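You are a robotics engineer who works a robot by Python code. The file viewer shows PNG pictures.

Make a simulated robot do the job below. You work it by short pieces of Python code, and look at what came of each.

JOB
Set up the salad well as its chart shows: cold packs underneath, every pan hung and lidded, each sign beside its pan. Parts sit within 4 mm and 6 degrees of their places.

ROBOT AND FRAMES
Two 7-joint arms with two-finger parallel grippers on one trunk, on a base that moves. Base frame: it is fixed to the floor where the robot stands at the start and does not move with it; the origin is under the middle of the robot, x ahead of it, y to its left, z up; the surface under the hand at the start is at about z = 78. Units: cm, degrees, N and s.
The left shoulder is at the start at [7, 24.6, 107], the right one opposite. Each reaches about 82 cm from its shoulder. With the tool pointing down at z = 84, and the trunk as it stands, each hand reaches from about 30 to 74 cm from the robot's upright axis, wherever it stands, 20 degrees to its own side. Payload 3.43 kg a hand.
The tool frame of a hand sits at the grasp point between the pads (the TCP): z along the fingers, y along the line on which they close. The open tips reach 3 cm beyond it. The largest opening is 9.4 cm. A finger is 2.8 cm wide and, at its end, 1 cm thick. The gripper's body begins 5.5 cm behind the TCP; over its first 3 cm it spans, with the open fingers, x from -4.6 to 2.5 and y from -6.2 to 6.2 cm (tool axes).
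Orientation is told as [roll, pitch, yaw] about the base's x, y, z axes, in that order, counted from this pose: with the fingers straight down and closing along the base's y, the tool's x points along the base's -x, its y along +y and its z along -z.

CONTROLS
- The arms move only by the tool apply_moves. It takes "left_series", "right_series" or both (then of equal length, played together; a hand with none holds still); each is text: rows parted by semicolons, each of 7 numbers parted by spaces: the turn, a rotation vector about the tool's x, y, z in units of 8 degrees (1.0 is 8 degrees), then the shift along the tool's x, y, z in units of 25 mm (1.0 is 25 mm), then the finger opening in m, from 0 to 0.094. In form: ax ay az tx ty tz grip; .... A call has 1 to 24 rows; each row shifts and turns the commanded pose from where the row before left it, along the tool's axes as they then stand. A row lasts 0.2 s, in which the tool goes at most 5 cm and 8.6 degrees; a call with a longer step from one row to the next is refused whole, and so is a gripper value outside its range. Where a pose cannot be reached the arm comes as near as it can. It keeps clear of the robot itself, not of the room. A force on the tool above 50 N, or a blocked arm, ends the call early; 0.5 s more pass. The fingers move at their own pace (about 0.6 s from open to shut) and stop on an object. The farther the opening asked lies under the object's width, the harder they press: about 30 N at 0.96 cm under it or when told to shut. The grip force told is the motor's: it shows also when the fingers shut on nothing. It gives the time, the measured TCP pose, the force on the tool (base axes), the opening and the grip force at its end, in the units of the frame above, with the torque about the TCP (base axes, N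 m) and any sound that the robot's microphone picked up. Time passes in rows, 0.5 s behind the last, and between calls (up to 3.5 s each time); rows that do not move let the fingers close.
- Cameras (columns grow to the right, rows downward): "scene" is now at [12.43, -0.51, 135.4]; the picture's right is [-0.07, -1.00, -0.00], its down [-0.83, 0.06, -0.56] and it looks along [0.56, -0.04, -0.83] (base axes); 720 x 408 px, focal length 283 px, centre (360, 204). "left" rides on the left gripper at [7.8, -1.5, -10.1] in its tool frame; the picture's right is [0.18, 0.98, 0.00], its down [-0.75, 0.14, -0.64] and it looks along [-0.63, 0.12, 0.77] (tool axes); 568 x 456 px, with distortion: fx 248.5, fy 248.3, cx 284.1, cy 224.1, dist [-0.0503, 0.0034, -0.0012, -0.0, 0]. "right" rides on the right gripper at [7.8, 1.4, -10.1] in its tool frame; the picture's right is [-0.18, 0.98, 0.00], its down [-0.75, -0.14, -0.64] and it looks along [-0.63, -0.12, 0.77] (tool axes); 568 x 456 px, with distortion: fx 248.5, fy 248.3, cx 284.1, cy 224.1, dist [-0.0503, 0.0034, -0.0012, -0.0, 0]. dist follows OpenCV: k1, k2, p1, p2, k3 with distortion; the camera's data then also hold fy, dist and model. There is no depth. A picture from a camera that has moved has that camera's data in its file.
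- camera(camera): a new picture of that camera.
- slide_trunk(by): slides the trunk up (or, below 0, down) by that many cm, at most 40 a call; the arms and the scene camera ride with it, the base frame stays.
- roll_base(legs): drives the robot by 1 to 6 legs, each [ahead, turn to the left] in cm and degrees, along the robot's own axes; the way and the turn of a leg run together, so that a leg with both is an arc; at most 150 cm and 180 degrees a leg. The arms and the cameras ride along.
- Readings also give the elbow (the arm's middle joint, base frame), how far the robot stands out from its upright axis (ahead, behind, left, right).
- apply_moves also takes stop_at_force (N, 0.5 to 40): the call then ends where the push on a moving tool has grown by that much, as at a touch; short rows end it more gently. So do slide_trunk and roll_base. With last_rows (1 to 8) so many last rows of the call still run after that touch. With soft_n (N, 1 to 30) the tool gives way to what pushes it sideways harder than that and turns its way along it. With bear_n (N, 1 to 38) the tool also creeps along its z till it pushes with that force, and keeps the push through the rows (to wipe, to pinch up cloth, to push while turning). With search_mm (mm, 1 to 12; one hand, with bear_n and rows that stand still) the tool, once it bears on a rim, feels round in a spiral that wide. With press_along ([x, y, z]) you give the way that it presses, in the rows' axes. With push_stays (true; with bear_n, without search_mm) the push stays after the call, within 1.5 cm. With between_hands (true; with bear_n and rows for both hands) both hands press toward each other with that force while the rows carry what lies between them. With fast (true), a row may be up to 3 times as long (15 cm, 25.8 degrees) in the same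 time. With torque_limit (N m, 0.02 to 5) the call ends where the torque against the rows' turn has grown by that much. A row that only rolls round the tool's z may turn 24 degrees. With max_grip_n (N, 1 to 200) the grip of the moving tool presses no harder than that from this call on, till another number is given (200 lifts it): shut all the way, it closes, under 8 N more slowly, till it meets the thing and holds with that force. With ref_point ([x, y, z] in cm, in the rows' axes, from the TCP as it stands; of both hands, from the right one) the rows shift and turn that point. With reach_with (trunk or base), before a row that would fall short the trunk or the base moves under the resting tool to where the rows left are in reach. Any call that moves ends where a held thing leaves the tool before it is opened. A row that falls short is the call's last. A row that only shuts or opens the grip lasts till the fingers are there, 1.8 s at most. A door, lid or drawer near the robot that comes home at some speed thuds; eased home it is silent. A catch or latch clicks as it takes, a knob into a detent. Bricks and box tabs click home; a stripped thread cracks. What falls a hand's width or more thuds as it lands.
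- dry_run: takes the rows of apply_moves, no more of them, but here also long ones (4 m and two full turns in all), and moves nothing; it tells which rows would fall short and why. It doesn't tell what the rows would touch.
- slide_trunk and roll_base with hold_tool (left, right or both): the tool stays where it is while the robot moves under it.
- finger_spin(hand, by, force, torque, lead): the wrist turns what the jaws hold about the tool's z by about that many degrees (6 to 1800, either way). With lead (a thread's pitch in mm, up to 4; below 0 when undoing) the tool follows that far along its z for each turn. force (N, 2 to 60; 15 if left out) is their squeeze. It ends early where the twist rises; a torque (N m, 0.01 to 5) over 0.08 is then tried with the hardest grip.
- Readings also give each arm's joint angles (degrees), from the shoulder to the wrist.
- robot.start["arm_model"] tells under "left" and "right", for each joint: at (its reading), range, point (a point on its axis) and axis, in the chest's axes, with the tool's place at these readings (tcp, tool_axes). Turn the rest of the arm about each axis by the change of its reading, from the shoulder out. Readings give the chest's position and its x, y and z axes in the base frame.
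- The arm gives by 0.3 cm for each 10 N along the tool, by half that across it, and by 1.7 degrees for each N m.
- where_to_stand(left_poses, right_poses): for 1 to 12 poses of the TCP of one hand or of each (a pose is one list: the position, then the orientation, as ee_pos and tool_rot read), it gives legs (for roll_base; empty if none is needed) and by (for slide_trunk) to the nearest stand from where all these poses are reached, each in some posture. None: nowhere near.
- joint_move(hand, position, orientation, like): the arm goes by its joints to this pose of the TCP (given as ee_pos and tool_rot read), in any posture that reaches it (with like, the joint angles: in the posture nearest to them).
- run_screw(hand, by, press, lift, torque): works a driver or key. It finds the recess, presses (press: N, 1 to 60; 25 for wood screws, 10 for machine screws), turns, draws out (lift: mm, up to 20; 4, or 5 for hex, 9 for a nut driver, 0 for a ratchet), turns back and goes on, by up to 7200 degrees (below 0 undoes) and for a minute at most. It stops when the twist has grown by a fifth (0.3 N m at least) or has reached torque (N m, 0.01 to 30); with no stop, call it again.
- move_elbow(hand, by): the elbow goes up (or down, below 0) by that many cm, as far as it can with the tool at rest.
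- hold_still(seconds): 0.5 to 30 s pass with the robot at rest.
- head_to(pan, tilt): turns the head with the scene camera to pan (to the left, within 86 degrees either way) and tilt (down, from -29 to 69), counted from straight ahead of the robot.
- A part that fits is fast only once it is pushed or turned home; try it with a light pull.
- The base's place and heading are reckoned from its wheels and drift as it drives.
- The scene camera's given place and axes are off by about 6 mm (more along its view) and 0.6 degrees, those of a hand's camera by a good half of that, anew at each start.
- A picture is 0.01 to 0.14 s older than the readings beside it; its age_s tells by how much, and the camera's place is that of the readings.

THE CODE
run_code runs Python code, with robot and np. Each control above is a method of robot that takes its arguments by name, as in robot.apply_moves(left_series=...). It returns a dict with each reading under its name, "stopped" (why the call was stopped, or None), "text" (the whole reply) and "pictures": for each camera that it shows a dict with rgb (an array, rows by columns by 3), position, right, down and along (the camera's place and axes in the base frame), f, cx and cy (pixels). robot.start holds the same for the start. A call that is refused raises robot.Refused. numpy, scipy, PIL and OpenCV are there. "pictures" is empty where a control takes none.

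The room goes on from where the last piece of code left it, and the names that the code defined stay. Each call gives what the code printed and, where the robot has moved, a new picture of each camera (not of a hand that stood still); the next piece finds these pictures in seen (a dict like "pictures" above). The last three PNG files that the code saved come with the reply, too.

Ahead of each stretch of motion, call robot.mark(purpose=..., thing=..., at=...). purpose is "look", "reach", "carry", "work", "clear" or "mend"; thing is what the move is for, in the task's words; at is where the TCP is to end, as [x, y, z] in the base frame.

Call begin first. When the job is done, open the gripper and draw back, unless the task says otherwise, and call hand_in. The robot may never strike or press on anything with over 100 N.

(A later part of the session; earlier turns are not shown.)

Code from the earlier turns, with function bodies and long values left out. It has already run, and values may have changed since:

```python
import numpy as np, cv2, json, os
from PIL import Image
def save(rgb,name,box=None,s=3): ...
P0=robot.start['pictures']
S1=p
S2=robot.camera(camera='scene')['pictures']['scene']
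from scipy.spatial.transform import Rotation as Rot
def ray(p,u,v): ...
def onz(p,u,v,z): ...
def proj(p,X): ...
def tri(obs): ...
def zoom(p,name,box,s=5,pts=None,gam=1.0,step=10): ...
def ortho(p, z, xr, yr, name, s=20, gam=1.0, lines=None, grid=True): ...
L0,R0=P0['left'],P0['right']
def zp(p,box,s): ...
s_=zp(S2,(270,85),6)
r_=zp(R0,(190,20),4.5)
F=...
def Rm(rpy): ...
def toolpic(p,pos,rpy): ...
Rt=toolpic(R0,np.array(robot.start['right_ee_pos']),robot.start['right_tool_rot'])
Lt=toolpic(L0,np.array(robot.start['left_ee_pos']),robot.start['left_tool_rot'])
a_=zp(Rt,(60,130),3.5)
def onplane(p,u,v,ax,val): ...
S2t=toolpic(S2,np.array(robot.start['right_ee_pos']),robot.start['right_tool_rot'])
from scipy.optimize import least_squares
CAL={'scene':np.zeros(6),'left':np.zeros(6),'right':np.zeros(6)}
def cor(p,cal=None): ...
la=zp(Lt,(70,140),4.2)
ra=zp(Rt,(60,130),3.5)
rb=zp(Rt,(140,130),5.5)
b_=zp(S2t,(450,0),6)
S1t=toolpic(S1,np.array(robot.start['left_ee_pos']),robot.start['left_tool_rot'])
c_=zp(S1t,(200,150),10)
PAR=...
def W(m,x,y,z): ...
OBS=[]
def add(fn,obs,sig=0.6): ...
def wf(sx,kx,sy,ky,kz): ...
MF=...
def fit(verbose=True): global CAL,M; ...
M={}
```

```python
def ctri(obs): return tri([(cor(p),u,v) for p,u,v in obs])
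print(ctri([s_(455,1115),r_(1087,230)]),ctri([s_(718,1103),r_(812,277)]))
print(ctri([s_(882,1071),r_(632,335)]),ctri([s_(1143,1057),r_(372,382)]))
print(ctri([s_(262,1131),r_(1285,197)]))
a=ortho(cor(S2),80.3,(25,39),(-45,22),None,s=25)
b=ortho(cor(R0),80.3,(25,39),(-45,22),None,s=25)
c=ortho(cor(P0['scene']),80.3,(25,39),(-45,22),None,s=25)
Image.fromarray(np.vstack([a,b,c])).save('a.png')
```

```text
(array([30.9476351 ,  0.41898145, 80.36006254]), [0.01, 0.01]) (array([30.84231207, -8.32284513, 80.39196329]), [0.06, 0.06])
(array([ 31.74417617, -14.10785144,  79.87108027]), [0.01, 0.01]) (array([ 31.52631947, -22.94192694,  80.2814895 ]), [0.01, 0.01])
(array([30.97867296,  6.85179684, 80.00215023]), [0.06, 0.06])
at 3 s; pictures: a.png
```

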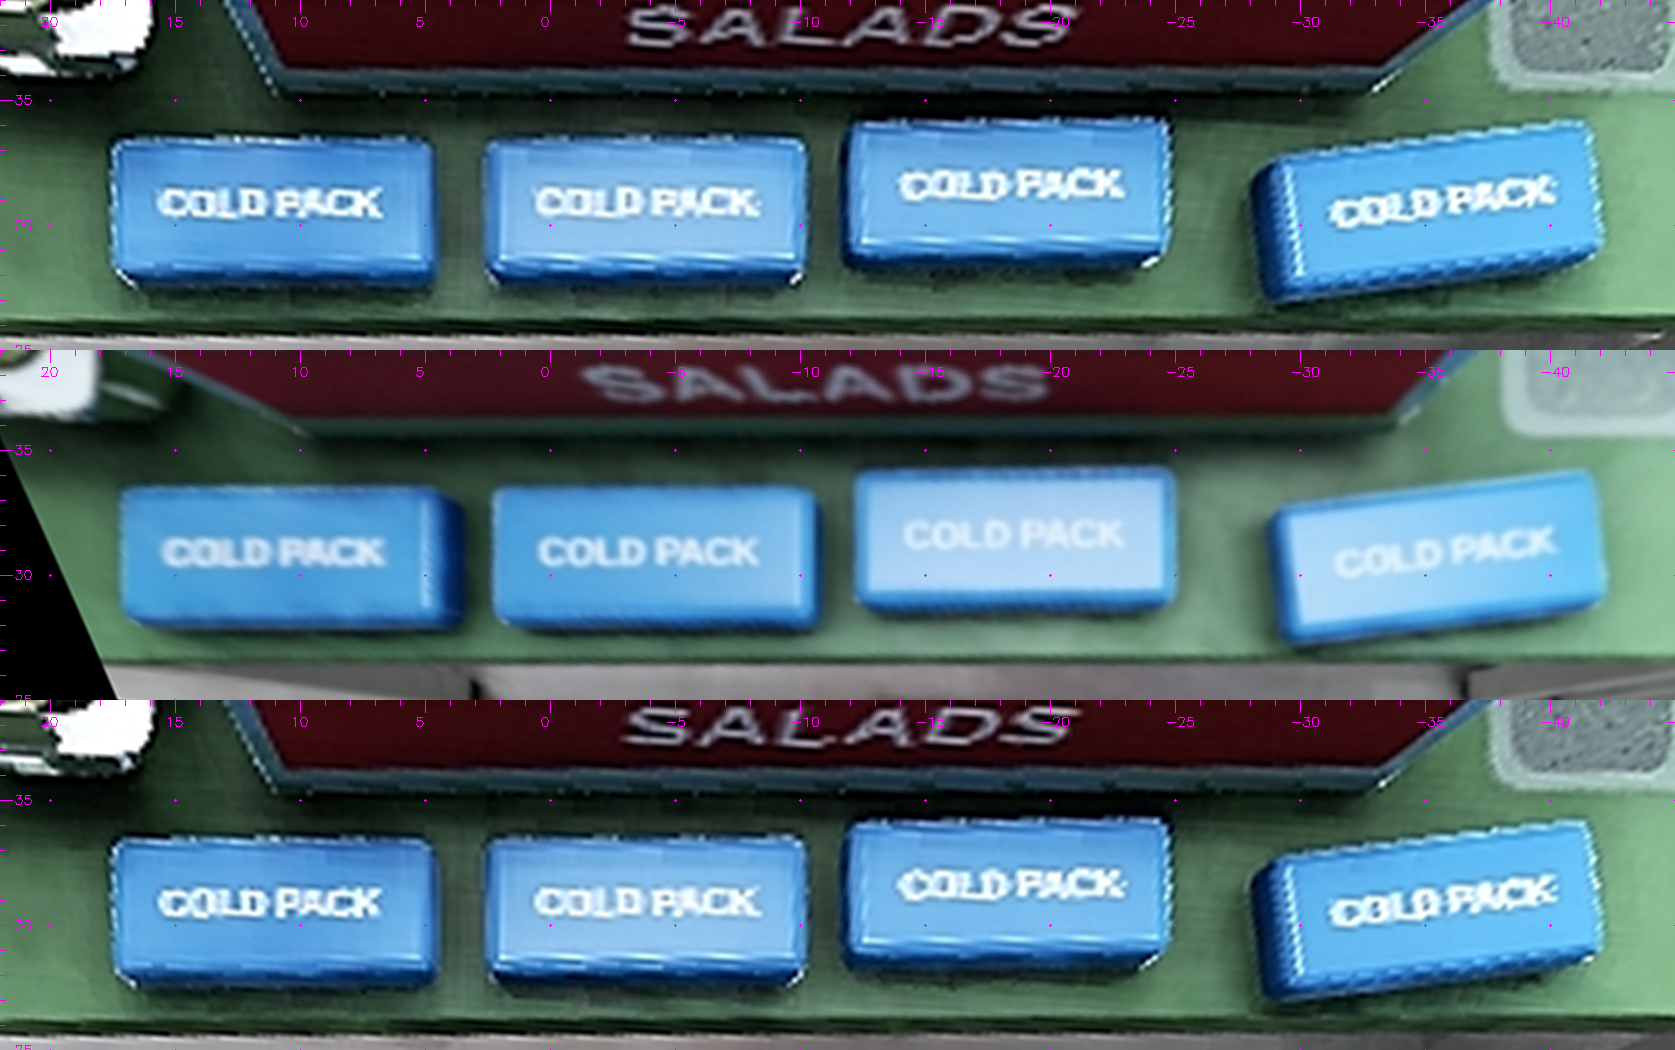

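```python
ST=dict(robot.start)
GR={'left':0.094,'right':0.094}
def pose(h): return np.array(ST[h+'_ee_pos'],float),np.array(ST[h+'_tool_rot'],float)
CMD={h:np.r_[pose(h)[0],pose(h)[1]] for h in('left','right')}
def dense(h,wps,start=None):
    cur=np.r_[CMD[h],GR[h]] if start is None else np.array(start,float)
    pts=[cur]; rad=[0]
    for w in wps:
        q=pts[-1].copy(); q[:3]=w[0]
        if len(w)>1 and w[1] is not None: q[3:6]=w[1]
        if len(w)>2 and w[2] is not None: q[6]=w[2]
        pts.append(q); rad.append(w[3] if len(w)>3 else 5)
    out=[pts[0]]
    for i in range(1,len(pts)):
        a,b=pts[i-1],pts[i]
        if i<len(pts)-1 and rad[i]>0:
            c=pts[i+1]; la_=max(np.linalg.norm(b[:3]-a[:3]),1e-6); lc=max(np.linalg.norm(c[:3]-b[:3]),1e-6)
            p0=b+(a-b)*min(rad[i]/la_,0.5); p2=b+(c-b)*min(rad[i]/lc,0.5)
            s0=out[-1]
            out+=[s0+(p0-s0)*t for t in np.linspace(0,1,30)[1:]]
            out+=[(1-t)**2*p0+2*t*(1-t)*b+t*t*p2 for t in np.linspace(0,1,30)[1:]]
        else:
            s0=out[-1]; out+=[s0+(b-s0)*t for t in np.linspace(0,1,30)[1:]]
    return np.array(out)
def cost(D,v,w):
    dp=np.linalg.norm(np.diff(D[:,:3],axis=0),axis=1)
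    Rr=Rot.from_euler('xyz',D[:,3:6],degrees=True); da=np.degrees((Rr[:-1].inv()*Rr[1:]).magnitude())
    return np.r_[0,np.cumsum(np.maximum(dp/v,da/w)+1e-7)]
def prof(n):
    w=np.ones(n)
    if n>=6: w[0]=0.45;w[1]=0.85;w[-1]=0.3;w[-2]=0.7
    elif n>=3: w[0]=0.7;w[-1]=0.55
    return w
def nrows(c):
    n=1
    while prof(n).sum()<c: n+=1
    return n
def sample(D,c,n):
    s=np.cumsum(prof(n)); s=s/s[-1]*c[-1]
    return np.vstack([D[0],np.stack([np.interp(s,c,D[:,k]) for k in range(7)],1)])
def torows(Q):
    rows=[]
    for a,b in zip(Q[:-1],Q[1:]):
        Ra,Rb=Rm(a[3:6]),Rm(b[3:6])
        rv=np.degrees(Rot.from_matrix(Ra.T@Rb).as_rotvec())/8; t=Ra.T@(b[:3]-a[:3])/2.5
        rows.append(' '.join(f'{x:.4f}' for x in np.r_[rv,t])+f' {np.clip(b[6],0,0.094):.4f}')
    return rows
def mk(paths,v=4.6,w=8.2,n=None,hold=0,start={}):
    Ds={h:dense(h,p,start.get(h)) for h,p in paths.items()}; cs={h:cost(D,v,w) for h,D in Ds.items()}
    n=n or max(nrows(c[-1]) for c in cs.values())
    Qs={h:sample(Ds[h],cs[h],n) for h in Ds}
    if hold: Qs={h:np.vstack([Q]+[Q[-1:]]*hold) for h,Q in Qs.items()}
    return Qs
def brief(r,hs=('left','right')):
    print('t',r.get('clock'),'stopped:',r['stopped'])
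    for h in hs:
        print(' ',h,r[h+'_ee_pos'],r[h+'_tool_rot'],'F',r[h+'_force'],'T',r[h+'_ft_torque'],'open',r[h+'_opening'],'grip',r[h+'_finger_force'],'q',r[h+'_joint angles'],'elb',r[h+'_elbow'])
    known=('left_','right_','clock','trunk travel','robot x','stands out','chest ','head pan')
    for l in r['text'].split('\n'):
        if l.strip() and not l.startswith(known): print('  >>',l)
def sync(h):
    p,e=pose(h); e=e.copy(); e[2]+=360*round((CMD[h][5]-e[2])/360); CMD[h]=np.r_[p,e]
LOG=[]
def go(paths,v=4.6,w=8.2,n=None,hold=0,quiet=False,**kw):
    global ST
    Qs=mk(paths,v,w,n,hold); rows={h:torows(Q) for h,Q in Qs.items()}
    N=len(next(iter(rows.values()))); k=int(np.ceil(N/24)); per=int(np.ceil(N/k))
    for i in range(0,N,per):
        r=robot.apply_moves(**{h+'_series':'; '.join(x[i:i+per]) for h,x in rows.items()},**kw)
        ST=r; j=min(i+per,N)
        for h,Q in Qs.items():
            CMD[h]=Q[j,:6].copy(); GR[h]=Q[j,6]
            err=pose(h)[0]-CMD[h][:3]
            if r['stopped'] or np.linalg.norm(err)>0.5 or 'bear_n' in kw or 'soft_n' in kw: sync(h)
            if not quiet: print(h,'rows',j-i,'err',err.round(2))
        if r['stopped']: break
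    LOG.append(r)
    if not quiet: brief(r,list(paths))
    return r
def dry(paths,v=12,w=20):
    Qs=mk(paths,v,w)
    r=robot.dry_run(**{h+'_series':'; '.join(torows(Q)) for h,Q in Qs.items()})
    print(len(next(iter(Qs.values())))-1,'rows:',r['text'])
    return r
def grip(n=3,**kw):
    hs={h:kw.pop(h) for h in('left','right') if h in kw}
    global ST
    r=robot.apply_moves(**{h+'_series':'; '.join([f'0 0 0 0 0 0 {g:.4f}']*n) for h,g in hs.items()},**kw)
    ST=r; GR.update(hs); brief(r,list(hs)); return r
PICS=[]
def pic(c):
    p=robot.camera(camera=c)['pictures'][c]; p['cam']=c
    if c!='scene': p['tcp']=pose(c)
    PICS.append(p); return p
PK=[(30.92,11.12,0),(30.92,-3.93,0),(31.6,-18.52,0.5),(30.92,-35.82,6.9)]
PO={k:W(M,sx*7.02,sy*8.57,0)[:2] for k,(sx,sy) in dict(FL=(-1,1),FR=(-1,-1),RL=(1,1),RR=(1,-1)).items()}
print(PO)
dry({'left':[([30.9,11.1,95],[0,0,90],0.068),([30.9,11.1,81.5],),([30.9,11.1,95],),([*PO['RL'],95],),([*PO['RL'],81.7],)],
     'right':[([31.25,-18.5,95],[0,0,-89.5],0.068),([31.25,-18.5,81.5],),([31.25,-18.5,95],),([*PO['FR'],95],),([*PO['FR'],81.7],)]})
dry({'left':[([30.9,-3.9,95],[0,0,90],0.068),([30.9,-3.9,81.5],None,None,0),([30.9,-3.9,95],),([*PO['FL'],95],),([*PO['FL'],81.7],)],
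     'right':[([30.9,-35.8,95],[0,0,-83],0.068),([30.9,-35.8,81.5],None,None,0),([30.9,-35.8,95],),([*PO['RR'],95],[0,0,-90]),([*PO['RR'],81.7],)]})
```

```text
{'FL': array([48.15763515, -2.81026768]), 'FR': array([ 48.20742661, -19.95019536]), 'RL': array([62.19757591, -2.76948167]), 'RR': array([ 62.24736737, -19.90940935])}
12 rows: right hand would fall short: row 7 (row 7: joint 4 at its end (1 is at the shoulder); short by 7.0 cm and 3.0 degrees; another posture of the arm reaches the last pose; with reach_with the robot looks for a place from which the rows are in reach)
12 rows: left hand would fall short: row 7 (row 7: the arm would meet the robot's body; short by 2.1 cm and 0.0 degrees; another posture of the arm reaches the last pose; with reach_with the robot looks for a place from which the rows are in reach)
at 3 s; pictures: scene
```

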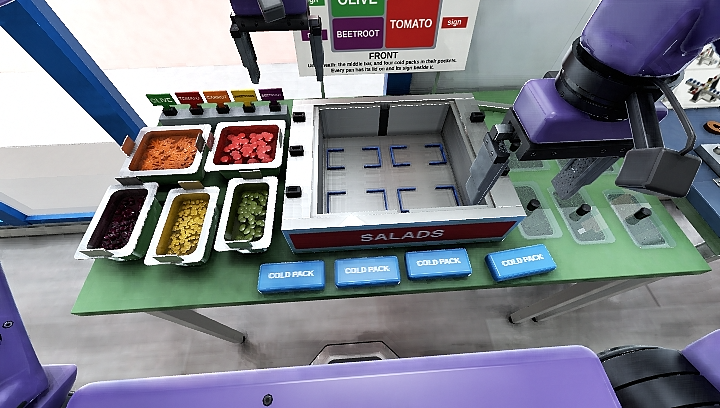

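```python
AM=robot.start['arm_model']
def fk(h,q,chest=None):
    m=AM[h]; R=np.eye(3); t=np.zeros(3); pts=[]
    for i in range(7):
        a=np.array(m['axis'][i]); a=a/np.linalg.norm(a); p=np.array(m['point'][i])
        pts.append(R@p+t)
        Ri=Rot.from_rotvec(a*np.radians(q[i]-m['at'][i])).as_matrix()
        t=R@(p-Ri@p)+t; R=R@Ri
    c=np.array(chest if chest is not None else ST['chest position'])
    return R@np.array(m['tcp'])+t+c, R@np.array(m['tool_axes']).T, np.array(pts)+c
def ik(h,pos,rpy,q0,chest=None,wq=0.002):
    rg=np.array(AM[h]['range']); Rt_=Rm(rpy); q0=np.clip(q0,rg[:,0]+0.1,rg[:,1]-0.1)
    def f(q):
        p,R,_=fk(h,q,chest)
        return np.r_[p-pos,np.degrees(Rot.from_matrix(Rt_.T@R).as_rotvec())*0.5,wq*(q-q0)]
    s=least_squares(f,q0,bounds=(rg[:,0],rg[:,1]))
    return s.x,np.linalg.norm(s.fun[:6])
for h in('left','right'):
    q=np.array(AM[h]['at']); 
    for j4 in (2,60,100,129,144):
        q[3]=j4; _,_,P=fk(h,q); print(h,j4,np.linalg.norm(P[5]-P[1]).round(1),end='; ')
    print()
Lp=[[30.9,11.1,81.5,0,0,90],[30.9,11.1,94,0,0,90],[30.9,-3.9,81.5,0,0,90],[30.9,-3.9,94,0,0,90],[62.2,-2.8,81.6,0,0,90],[62.2,-2.8,95,0,0,90]]
Rp=[[31.25,-18.5,81.5,0,0,-90],[31.25,-18.5,88,0,0,-90],[31.25,-18.5,94,0,0,-90],[30.9,-35.8,81.5,0,0,-83],[30.9,-35.8,94,0,0,-83],[62.2,-19.9,81.6,0,0,-90]]
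print(robot.where_to_stand(left_poses=Lp,right_poses=Rp)['text'])
print(robot.where_to_stand(left_poses=Lp)['text'])
print(robot.where_to_stand(right_poses=Rp)['text'])
for h,pth in [('right',[([31.25,-18.5,95],[0,0,-89.5],0.068),([31.25,-18.5,81.5],)]),('right',[([30.9,-35.8,95],[0,0,-83],0.068),([30.9,-35.8,81.5],)]),
   ('left',[([30.9,11.1,95],[0,0,90],0.068),([30.9,11.1,81.5],)]),('left',[([30.9,-3.9,95],[0,0,90],0.068),([30.9,-3.9,81.5],)])]:
    dry({h:pth},4.6,8.2)
```

```text
left 2 62.5; left 60 57.1; left 100 44.8; left 129 32.5; left 144 25.3; 
right 2 62.5; right 60 57.0; right 100 44.8; right 129 32.5; right 144 25.3; 
legs: None
by: None
legs: [[0.0, -90.0], [22.5, 0.0], [0.0, 90.0]]
by: 0.0
legs: []
by: -10.0
15 rows: right hand would fall short: row 13 (row 13: joint 4 at its end (1 is at the shoulder); short by 4.6 cm and 0.0 degrees; another posture of the arm reaches the last pose; with reach_with the robot looks for a place from which the rows are in reach)
15 rows: every row is in reach
16 rows: every row is in reach
16 rows: left hand would fall short: row 15, 16 (row 15: the arm would meet the robot's body; short by 1.0 cm and 0.0 degrees; another posture of the arm reaches the last pose; with reach_with the robot looks for a place from which the rows are in reach)
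at 3 s; pictures: scene
```

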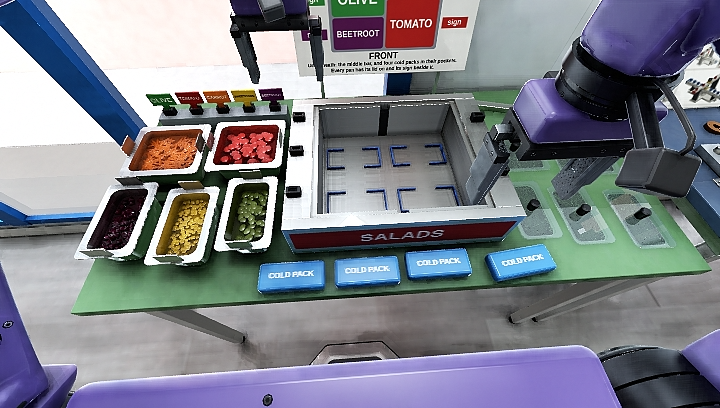

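```python
zoom(S2,'a.png',(70,80,300,275),7)
zoom(L0,'b.png',(280,0,568,280),5.5,gam=1.2)
```

```text
at 3 s; pictures: a.png, b.png
```

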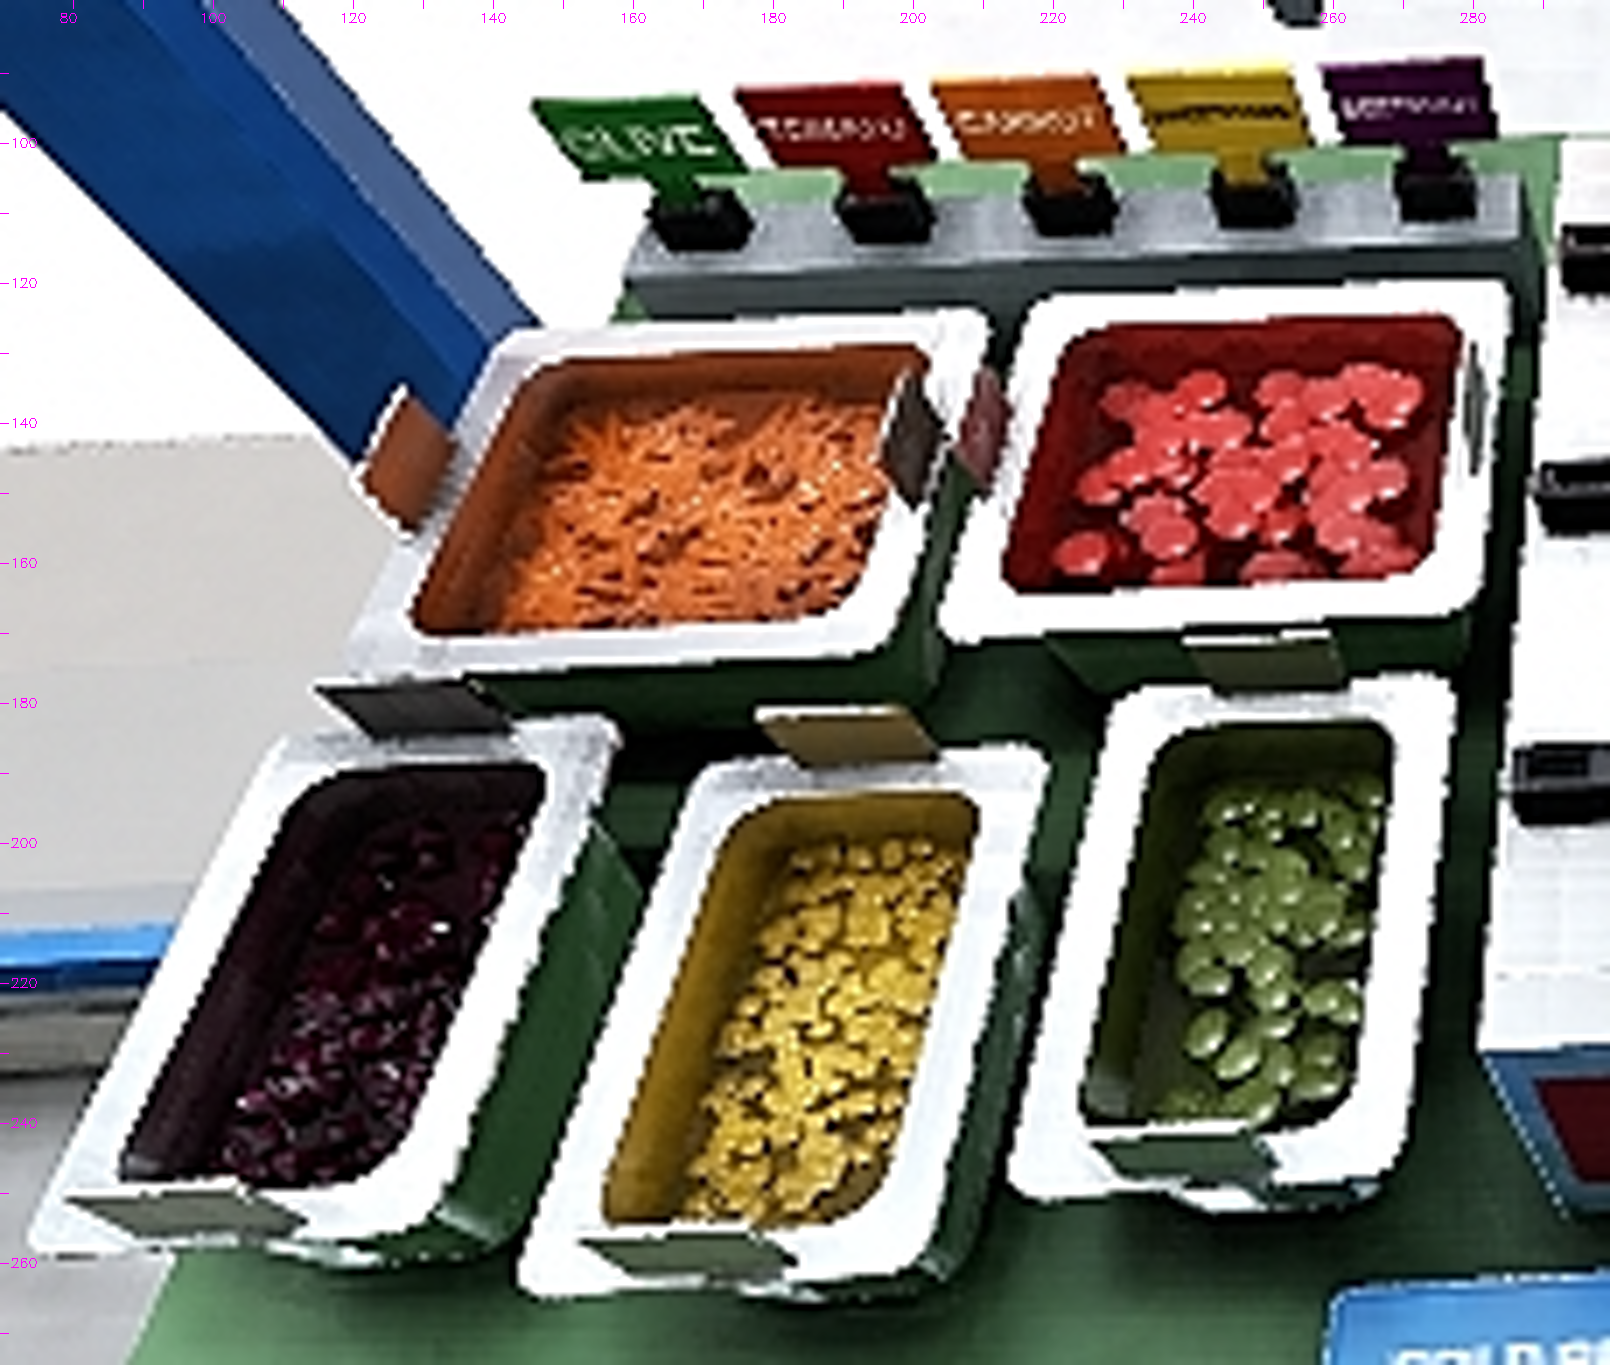

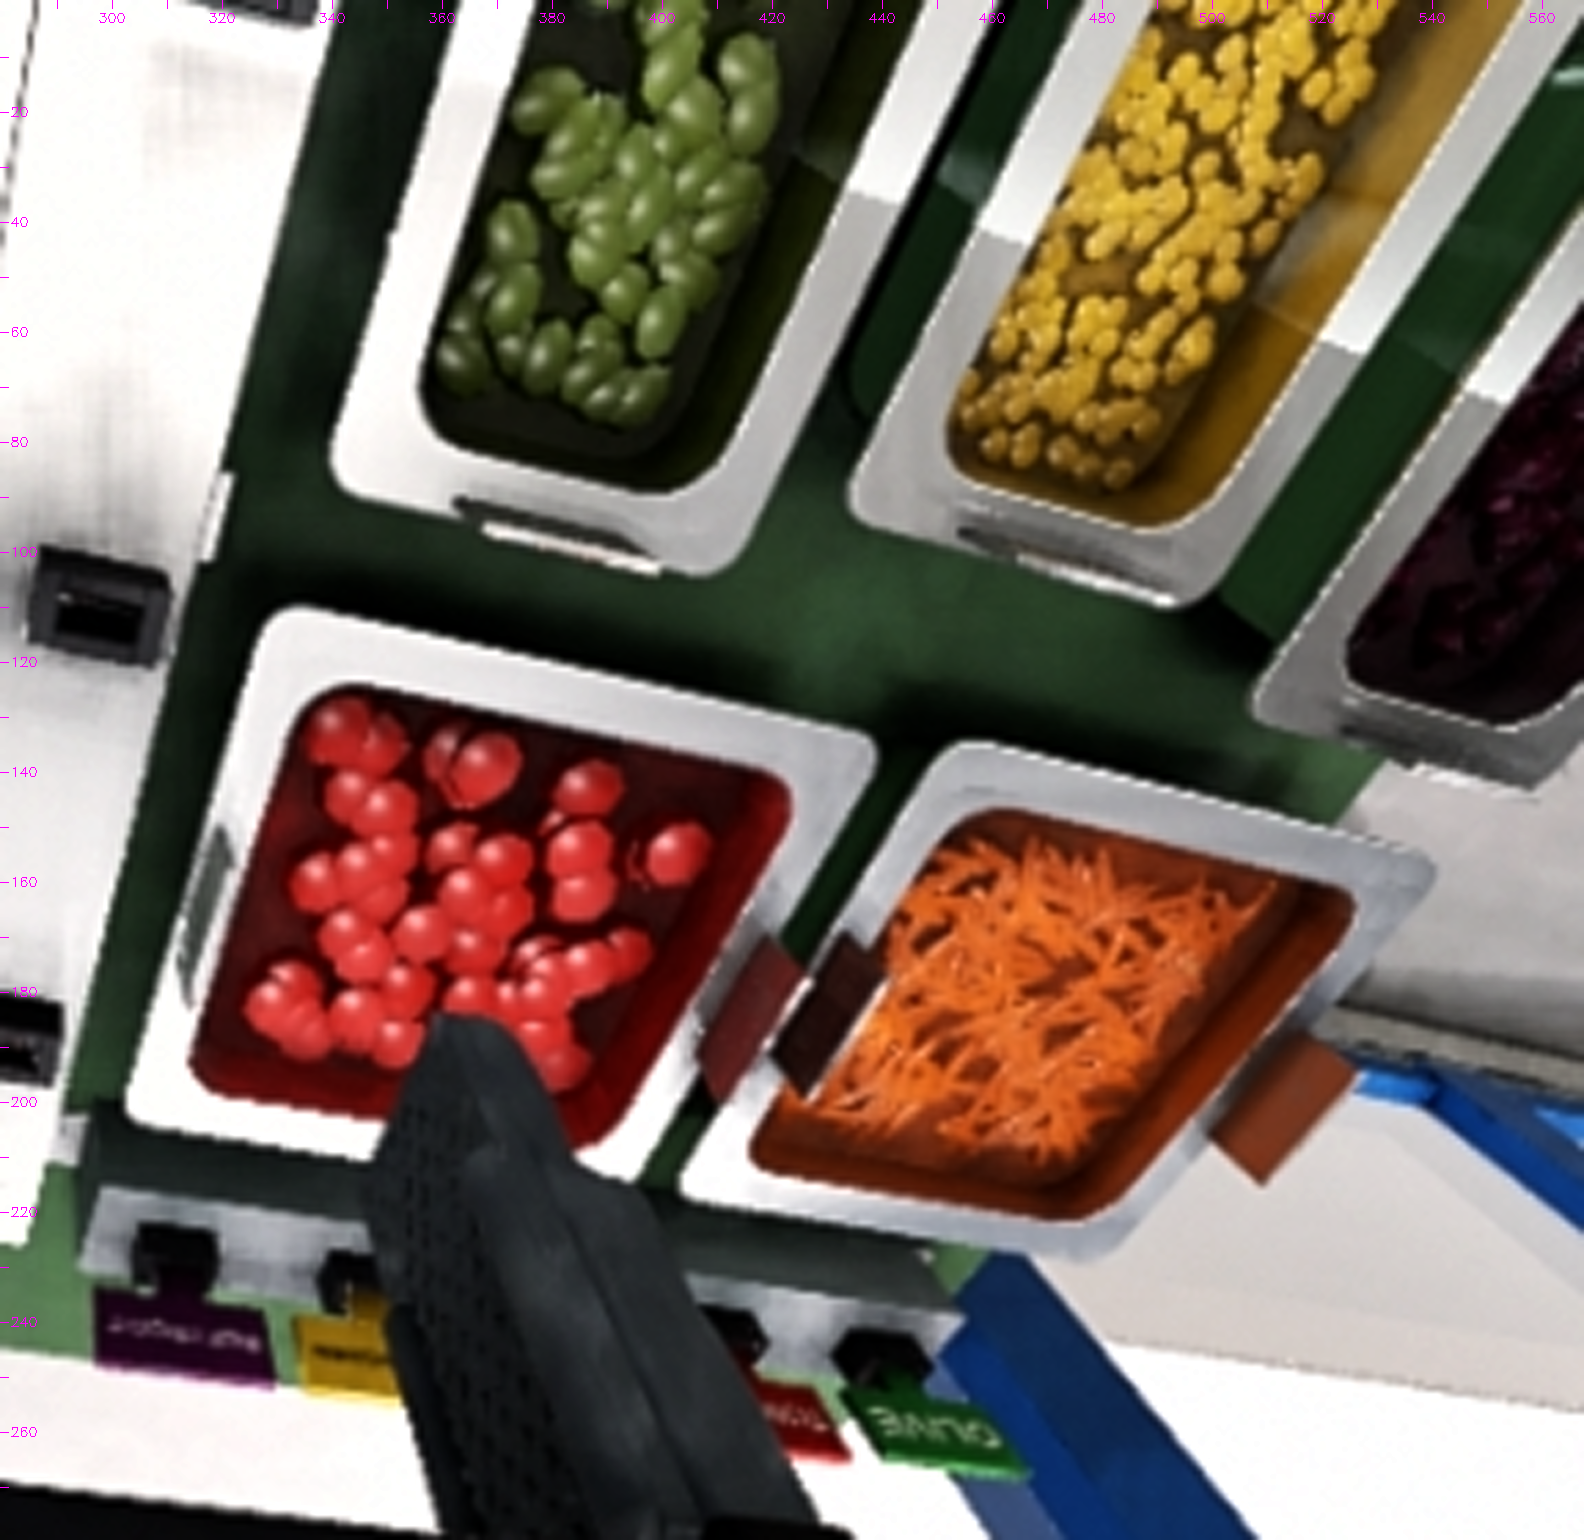

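```python
sa=zp(S2,(70,80),7); lb=zp(L0,(280,0),5.5)
G={'olive tab top L':[sa(1186,638),lb(659,572)],'olive tab top R':[sa(1330,632),lb(484,527)],
'olive tab bot L':[sa(1213,693),lb(640,545)],'olive tab bot R':[sa(1346,686),lb(456,497)],
'corn tab top L':[sa(757,711),lb(1180,603)],'corn tab top R':[sa(901,705),lb(1018,558)],
'beet tab top L':[sa(316,684),lb(1540,797)],'beet tab top R':[sa(470,678),lb(1404,762)],
'carrot Ltab top far':[sa(402,386),lb(1264,1188)],'carrot Ltab top near':[sa(355,478),lb(1359,1076)],'carrot Ltab bot far':[sa(455,438),lb(1211,1136)],'carrot Ltab bot near':[sa(410,533),lb(1305,1033)],
'carrot Rtab top far':[sa(906,370),lb(808,1103)],'carrot Rtab top near':[sa(880,455),lb(888,982)],'carrot Rtab bot near':[sa(913,510),lb(845,931)],
'tom Ltab top far':[sa(978,362),lb(724,1105)],'tom Ltab top near':[sa(952,446),lb(808,977)],'tom Ltab bot near':[sa(985,500),lb(767,935)],
'beet sign TL':[sa(1319,63),lb(276,1389)],'beet sign TR':[sa(1481,57),lb(96,1367)],'beet sign BR':[sa(1499,139),lb(94,1289)],'beet sign BL':[sa(1347,147),lb(268,1310)],
'olive sign TL':[sa(531,100),lb(1030,1478)],'olive sign TR':[sa(698,94),lb(885,1462)],'olive sign BR':[sa(750,174),lb(836,1388)],'olive sign BL':[sa(583,181),lb(984,1406)],
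'tom sign TL':[sa(735,89),lb(851,1460)],'corn sign TR':[sa(1288,62),lb(303,1393)],
'rack FR top':[sa(1523,237),lb(103,1186)],'rack RR top':[sa(1520,175),lb(81,1268)],'rack FL top':[sa(622,278),lb(964,1316)]}
for k,o in G.items():
    X,e=ctri(o); print(f"{k:22s}",X.round(2),e)
a=ortho(cor(S2),84.6,(30,76),(10,54),None,s=19)
b=ortho(cor(L0),84.6,(30,76),(10,54),None,s=19)
Image.fromarray(np.hstack([a,b])).save('a.png')
```

```text
olive tab top L        [52.52 22.54 86.76] [0.02, 0.02]
olive tab top R        [52.45 18.13 86.81] [0.06, 0.06]
olive tab bot L        [52.43 22.8  84.18] [0.23, 0.23]
olive tab bot R        [52.37 18.25 84.19] [0.06, 0.06]
corn tab top L         [50.36 34.99 86.95] [0.12, 0.12]
corn tab top R         [50.41 30.72 86.77] [0.02, 0.02]
beet tab top L         [52.33 48.69 86.8 ] [0.07, 0.07]
beet tab top R         [52.45 44.29 86.58] [0.05, 0.05]
carrot Ltab top far    [65.29 50.89 86.84] [0.13, 0.13]
carrot Ltab top near   [61.   50.79 86.79] [0.05, 0.05]
carrot Ltab bot far    [65.06 50.49 84.51] [0.05, 0.05]
carrot Ltab bot near   [60.97 50.8  84.26] [0.14, 0.14]
carrot Rtab top far    [65.58 34.41 86.3 ] [0.09, 0.09]
carrot Rtab top near   [61.13 34.05 86.72] [0.11, 0.11]
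carrot Rtab bot near   [60.95 33.99 84.18] [0.0, 0.0]
tom Ltab top far       [66.56 32.44 85.6 ] [0.05, 0.05]
tom Ltab top near      [61.53 31.82 86.57] [0.08, 0.08]
tom Ltab bot near      [61.68 31.95 83.79] [0.05, 0.05]
beet sign TL           [77.96 21.02 88.98] [0.03, 0.03]
beet sign TR           [78.27 15.08 88.77] [0.03, 0.03]
beet sign BR           [77.74 15.05 85.56] [0.06, 0.06]
beet sign BL           [77.37 20.93 85.78] [0.13, 0.13]
olive sign TL          [76.83 48.79 89.57] [0.16, 0.16]
olive sign TR          [77.24 43.21 89.27] [0.16, 0.16]
olive sign BR          [77.52 43.38 85.5 ] [0.09, 0.09]
olive sign BL          [76.92 49.13 85.98] [0.14, 0.14]
tom sign TL            [77.31 41.86 89.35] [0.14, 0.14]
corn sign TR           [78.   22.06 89.01] [0.06, 0.06]
rack FR top            [75.49 14.78 82.72] [0.15, 0.15]
rack RR top            [79.52 15.07 82.5 ] [0.02, 0.02]
rack FL top            [75.39 49.14 82.66] [0.13, 0.13]
at 3 s; pictures: a.png
```

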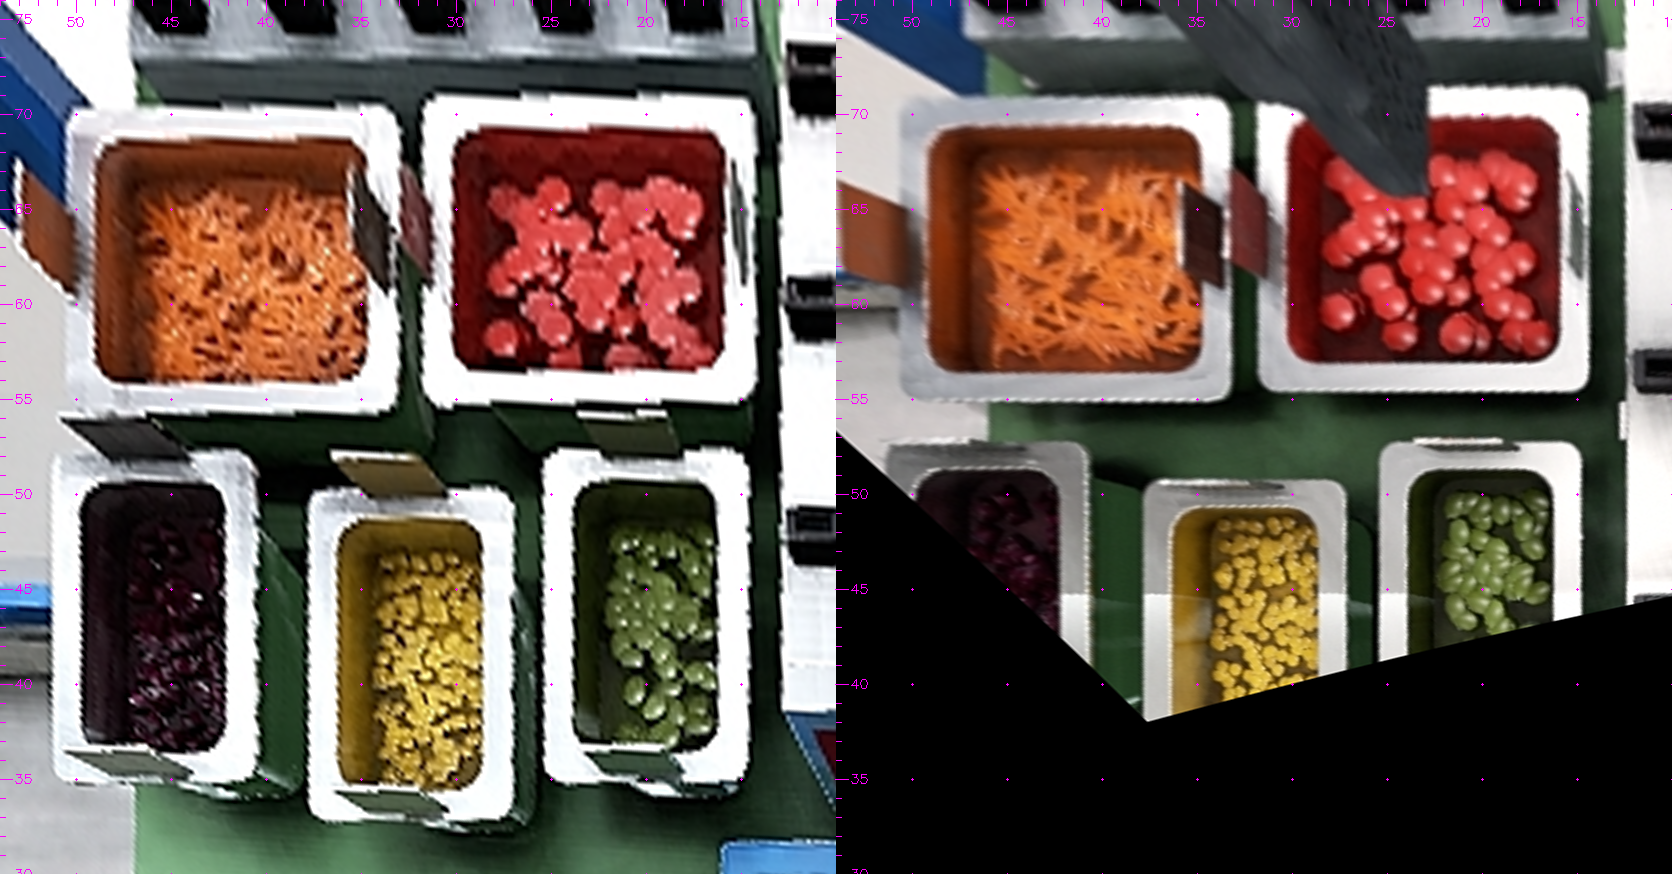

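```python
robot.mark(purpose="reach", thing="cold packs", at=[31.3,-18.5,81.5])
ST=robot.slide_trunk(by=-12); brief(ST); print(ST['chest position'],ST['stands out'])
sync('left');sync('right')
S3=pic('scene');L1=pic('left');R1=pic('right')
for h,pth in [('right',[([31.25,-18.5,94],[0,0,-89.5],0.068),([31.25,-18.5,81.5],None,None,0),([31.25,-18.5,94],),([*PO['RR'],94],),([*PO['RR'],81.7],)]),
   ('right',[([30.9,-3.9,94],[0,0,-90],0.068),([30.9,-3.9,81.5],None,None,0),([30.9,-3.9,94],),([*PO['RL'],94],),([*PO['RL'],81.7],)]),
   ('right',[([30.9,-35.8,94],[0,0,-83],0.068),([30.9,-35.8,81.5],)]),
   ('left',[([30.9,11.1,94],[0,0,90],0.068),([30.9,11.1,81.5],None,None,0),([30.9,11.1,94],),([*PO['RL'],92],),([*PO['RL'],81.7],)]),('left',[([30.9,-3.9,94],[0,0,90],0.068),([30.9,-3.9,81.5],)])]:
    dry({h:pth},6,12)
```

```text
t 4.8 stopped: None
  left [55.42, 8.0, 97.72] [0.0, 0.0, -0.1] F [0.3, 0.2, -0.5] T [0.02, -0.01, -0.01] open 9.42 grip 0.0 q [146.9, -2.5, 27.0, 65.9, 18.4, -100.2, 56.7] elb [24.99, 21.74, 117.95]
  right [29.47, -20.56, 99.05] [0.0, 0.0, 0.1] F [-0.4, -1.1, 0.0] T [0.02, 0.01, 0.01] open 9.4 grip 0.0 q [157.2, 62.8, 67.7, 129.4, 91.4, 127.3, -159.7] elb [14.06, -49.08, 108.91]
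[-0.01, -0.04, 95.11] [61.4, 27.2, 30.9, 56.1]
20 rows: every row is in reach
20 rows: every row is in reach
11 rows: every row is in reach
20 rows: every row is in reach
11 rows: every row is in reach
at 5 s; pictures: scene, right, left
```

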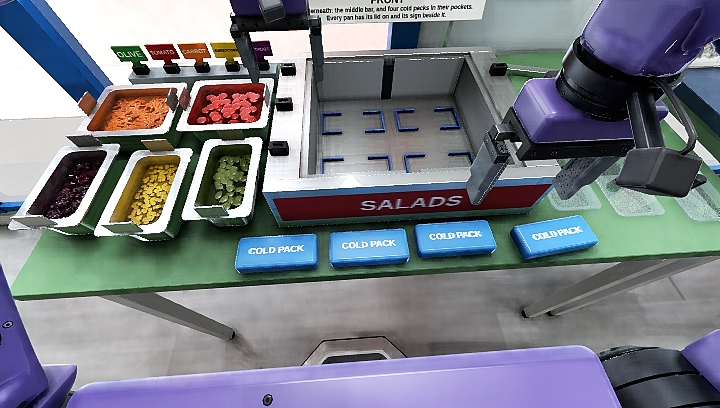

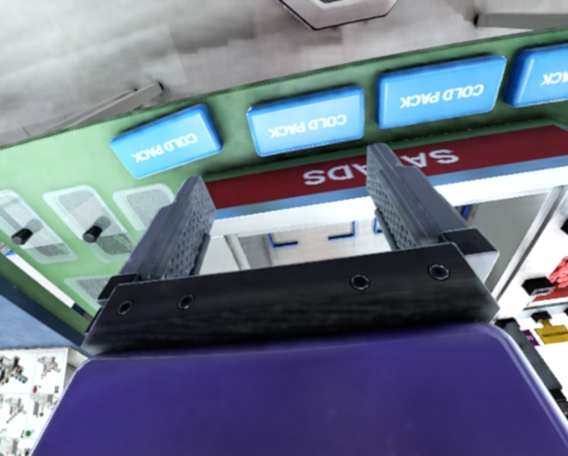

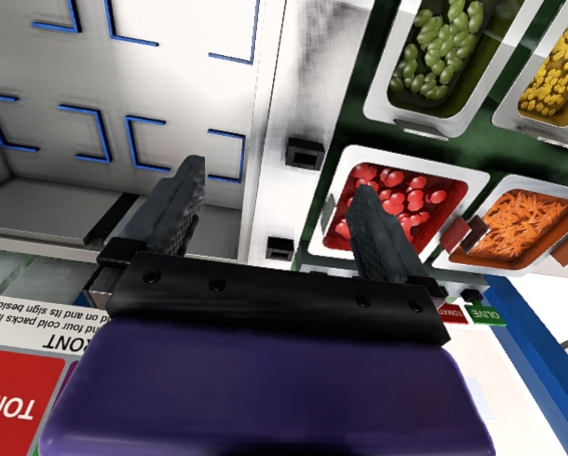

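```python
robot.mark(purpose="reach", thing="cold packs", at=[30.9,11.1,81.5])
r=go({'left':[([30.9,11.12,96],[0,0,85],0.068,4),([30.9,11.12,86],[0,0,90])],
      'right':[([31.2,-18.52,93],[0,0,-86],0.068,3),([31.25,-18.52,86],[0,0,-89.5])]})
S4=pic('scene');L2=pic('left');R2=pic('right')
a=ortho(cor(L2),80.3,(24,39),(1,21),None,s=40)
b=ortho(cor(R2),80.3,(24,39),(-28,-8),None,s=40)
Image.fromarray(np.hstack([a,b])).save('a.png')
```

```text
left rows 14 err [-0.01  0.    0.06]
right rows 14 err [-0.05  0.08 -0.05]
t 8.1 stopped: None
  left [30.89, 11.12, 86.06] [0.1, 0.2, 89.9] F [-0.1, -1.4, 0.0] T [0.0, 0.03, -0.03] open 6.78 grip 0.1 q [165.2, 29.6, 43.6, 135.9, -17.7, -70.0, 172.4] elb [16.11, 37.21, 119.88]
  right [31.2, -18.44, 85.95] [0.1, -0.1, -89.7] F [0.5, -0.1, 0.6] T [0.01, -0.04, 0.01] open 6.79 grip 0.1 q [136.4, 63.8, 66.0, 140.8, 83.0, 105.6, -51.6] elb [18.6, -49.47, 105.07]
  >> left joints allow a turn about the tool's z of: [360.0, 0.0]
  >> right joints allow a turn about the tool's z of: [220.0, -120.0]
at 8 s; pictures: scene, right, left, a.png
```

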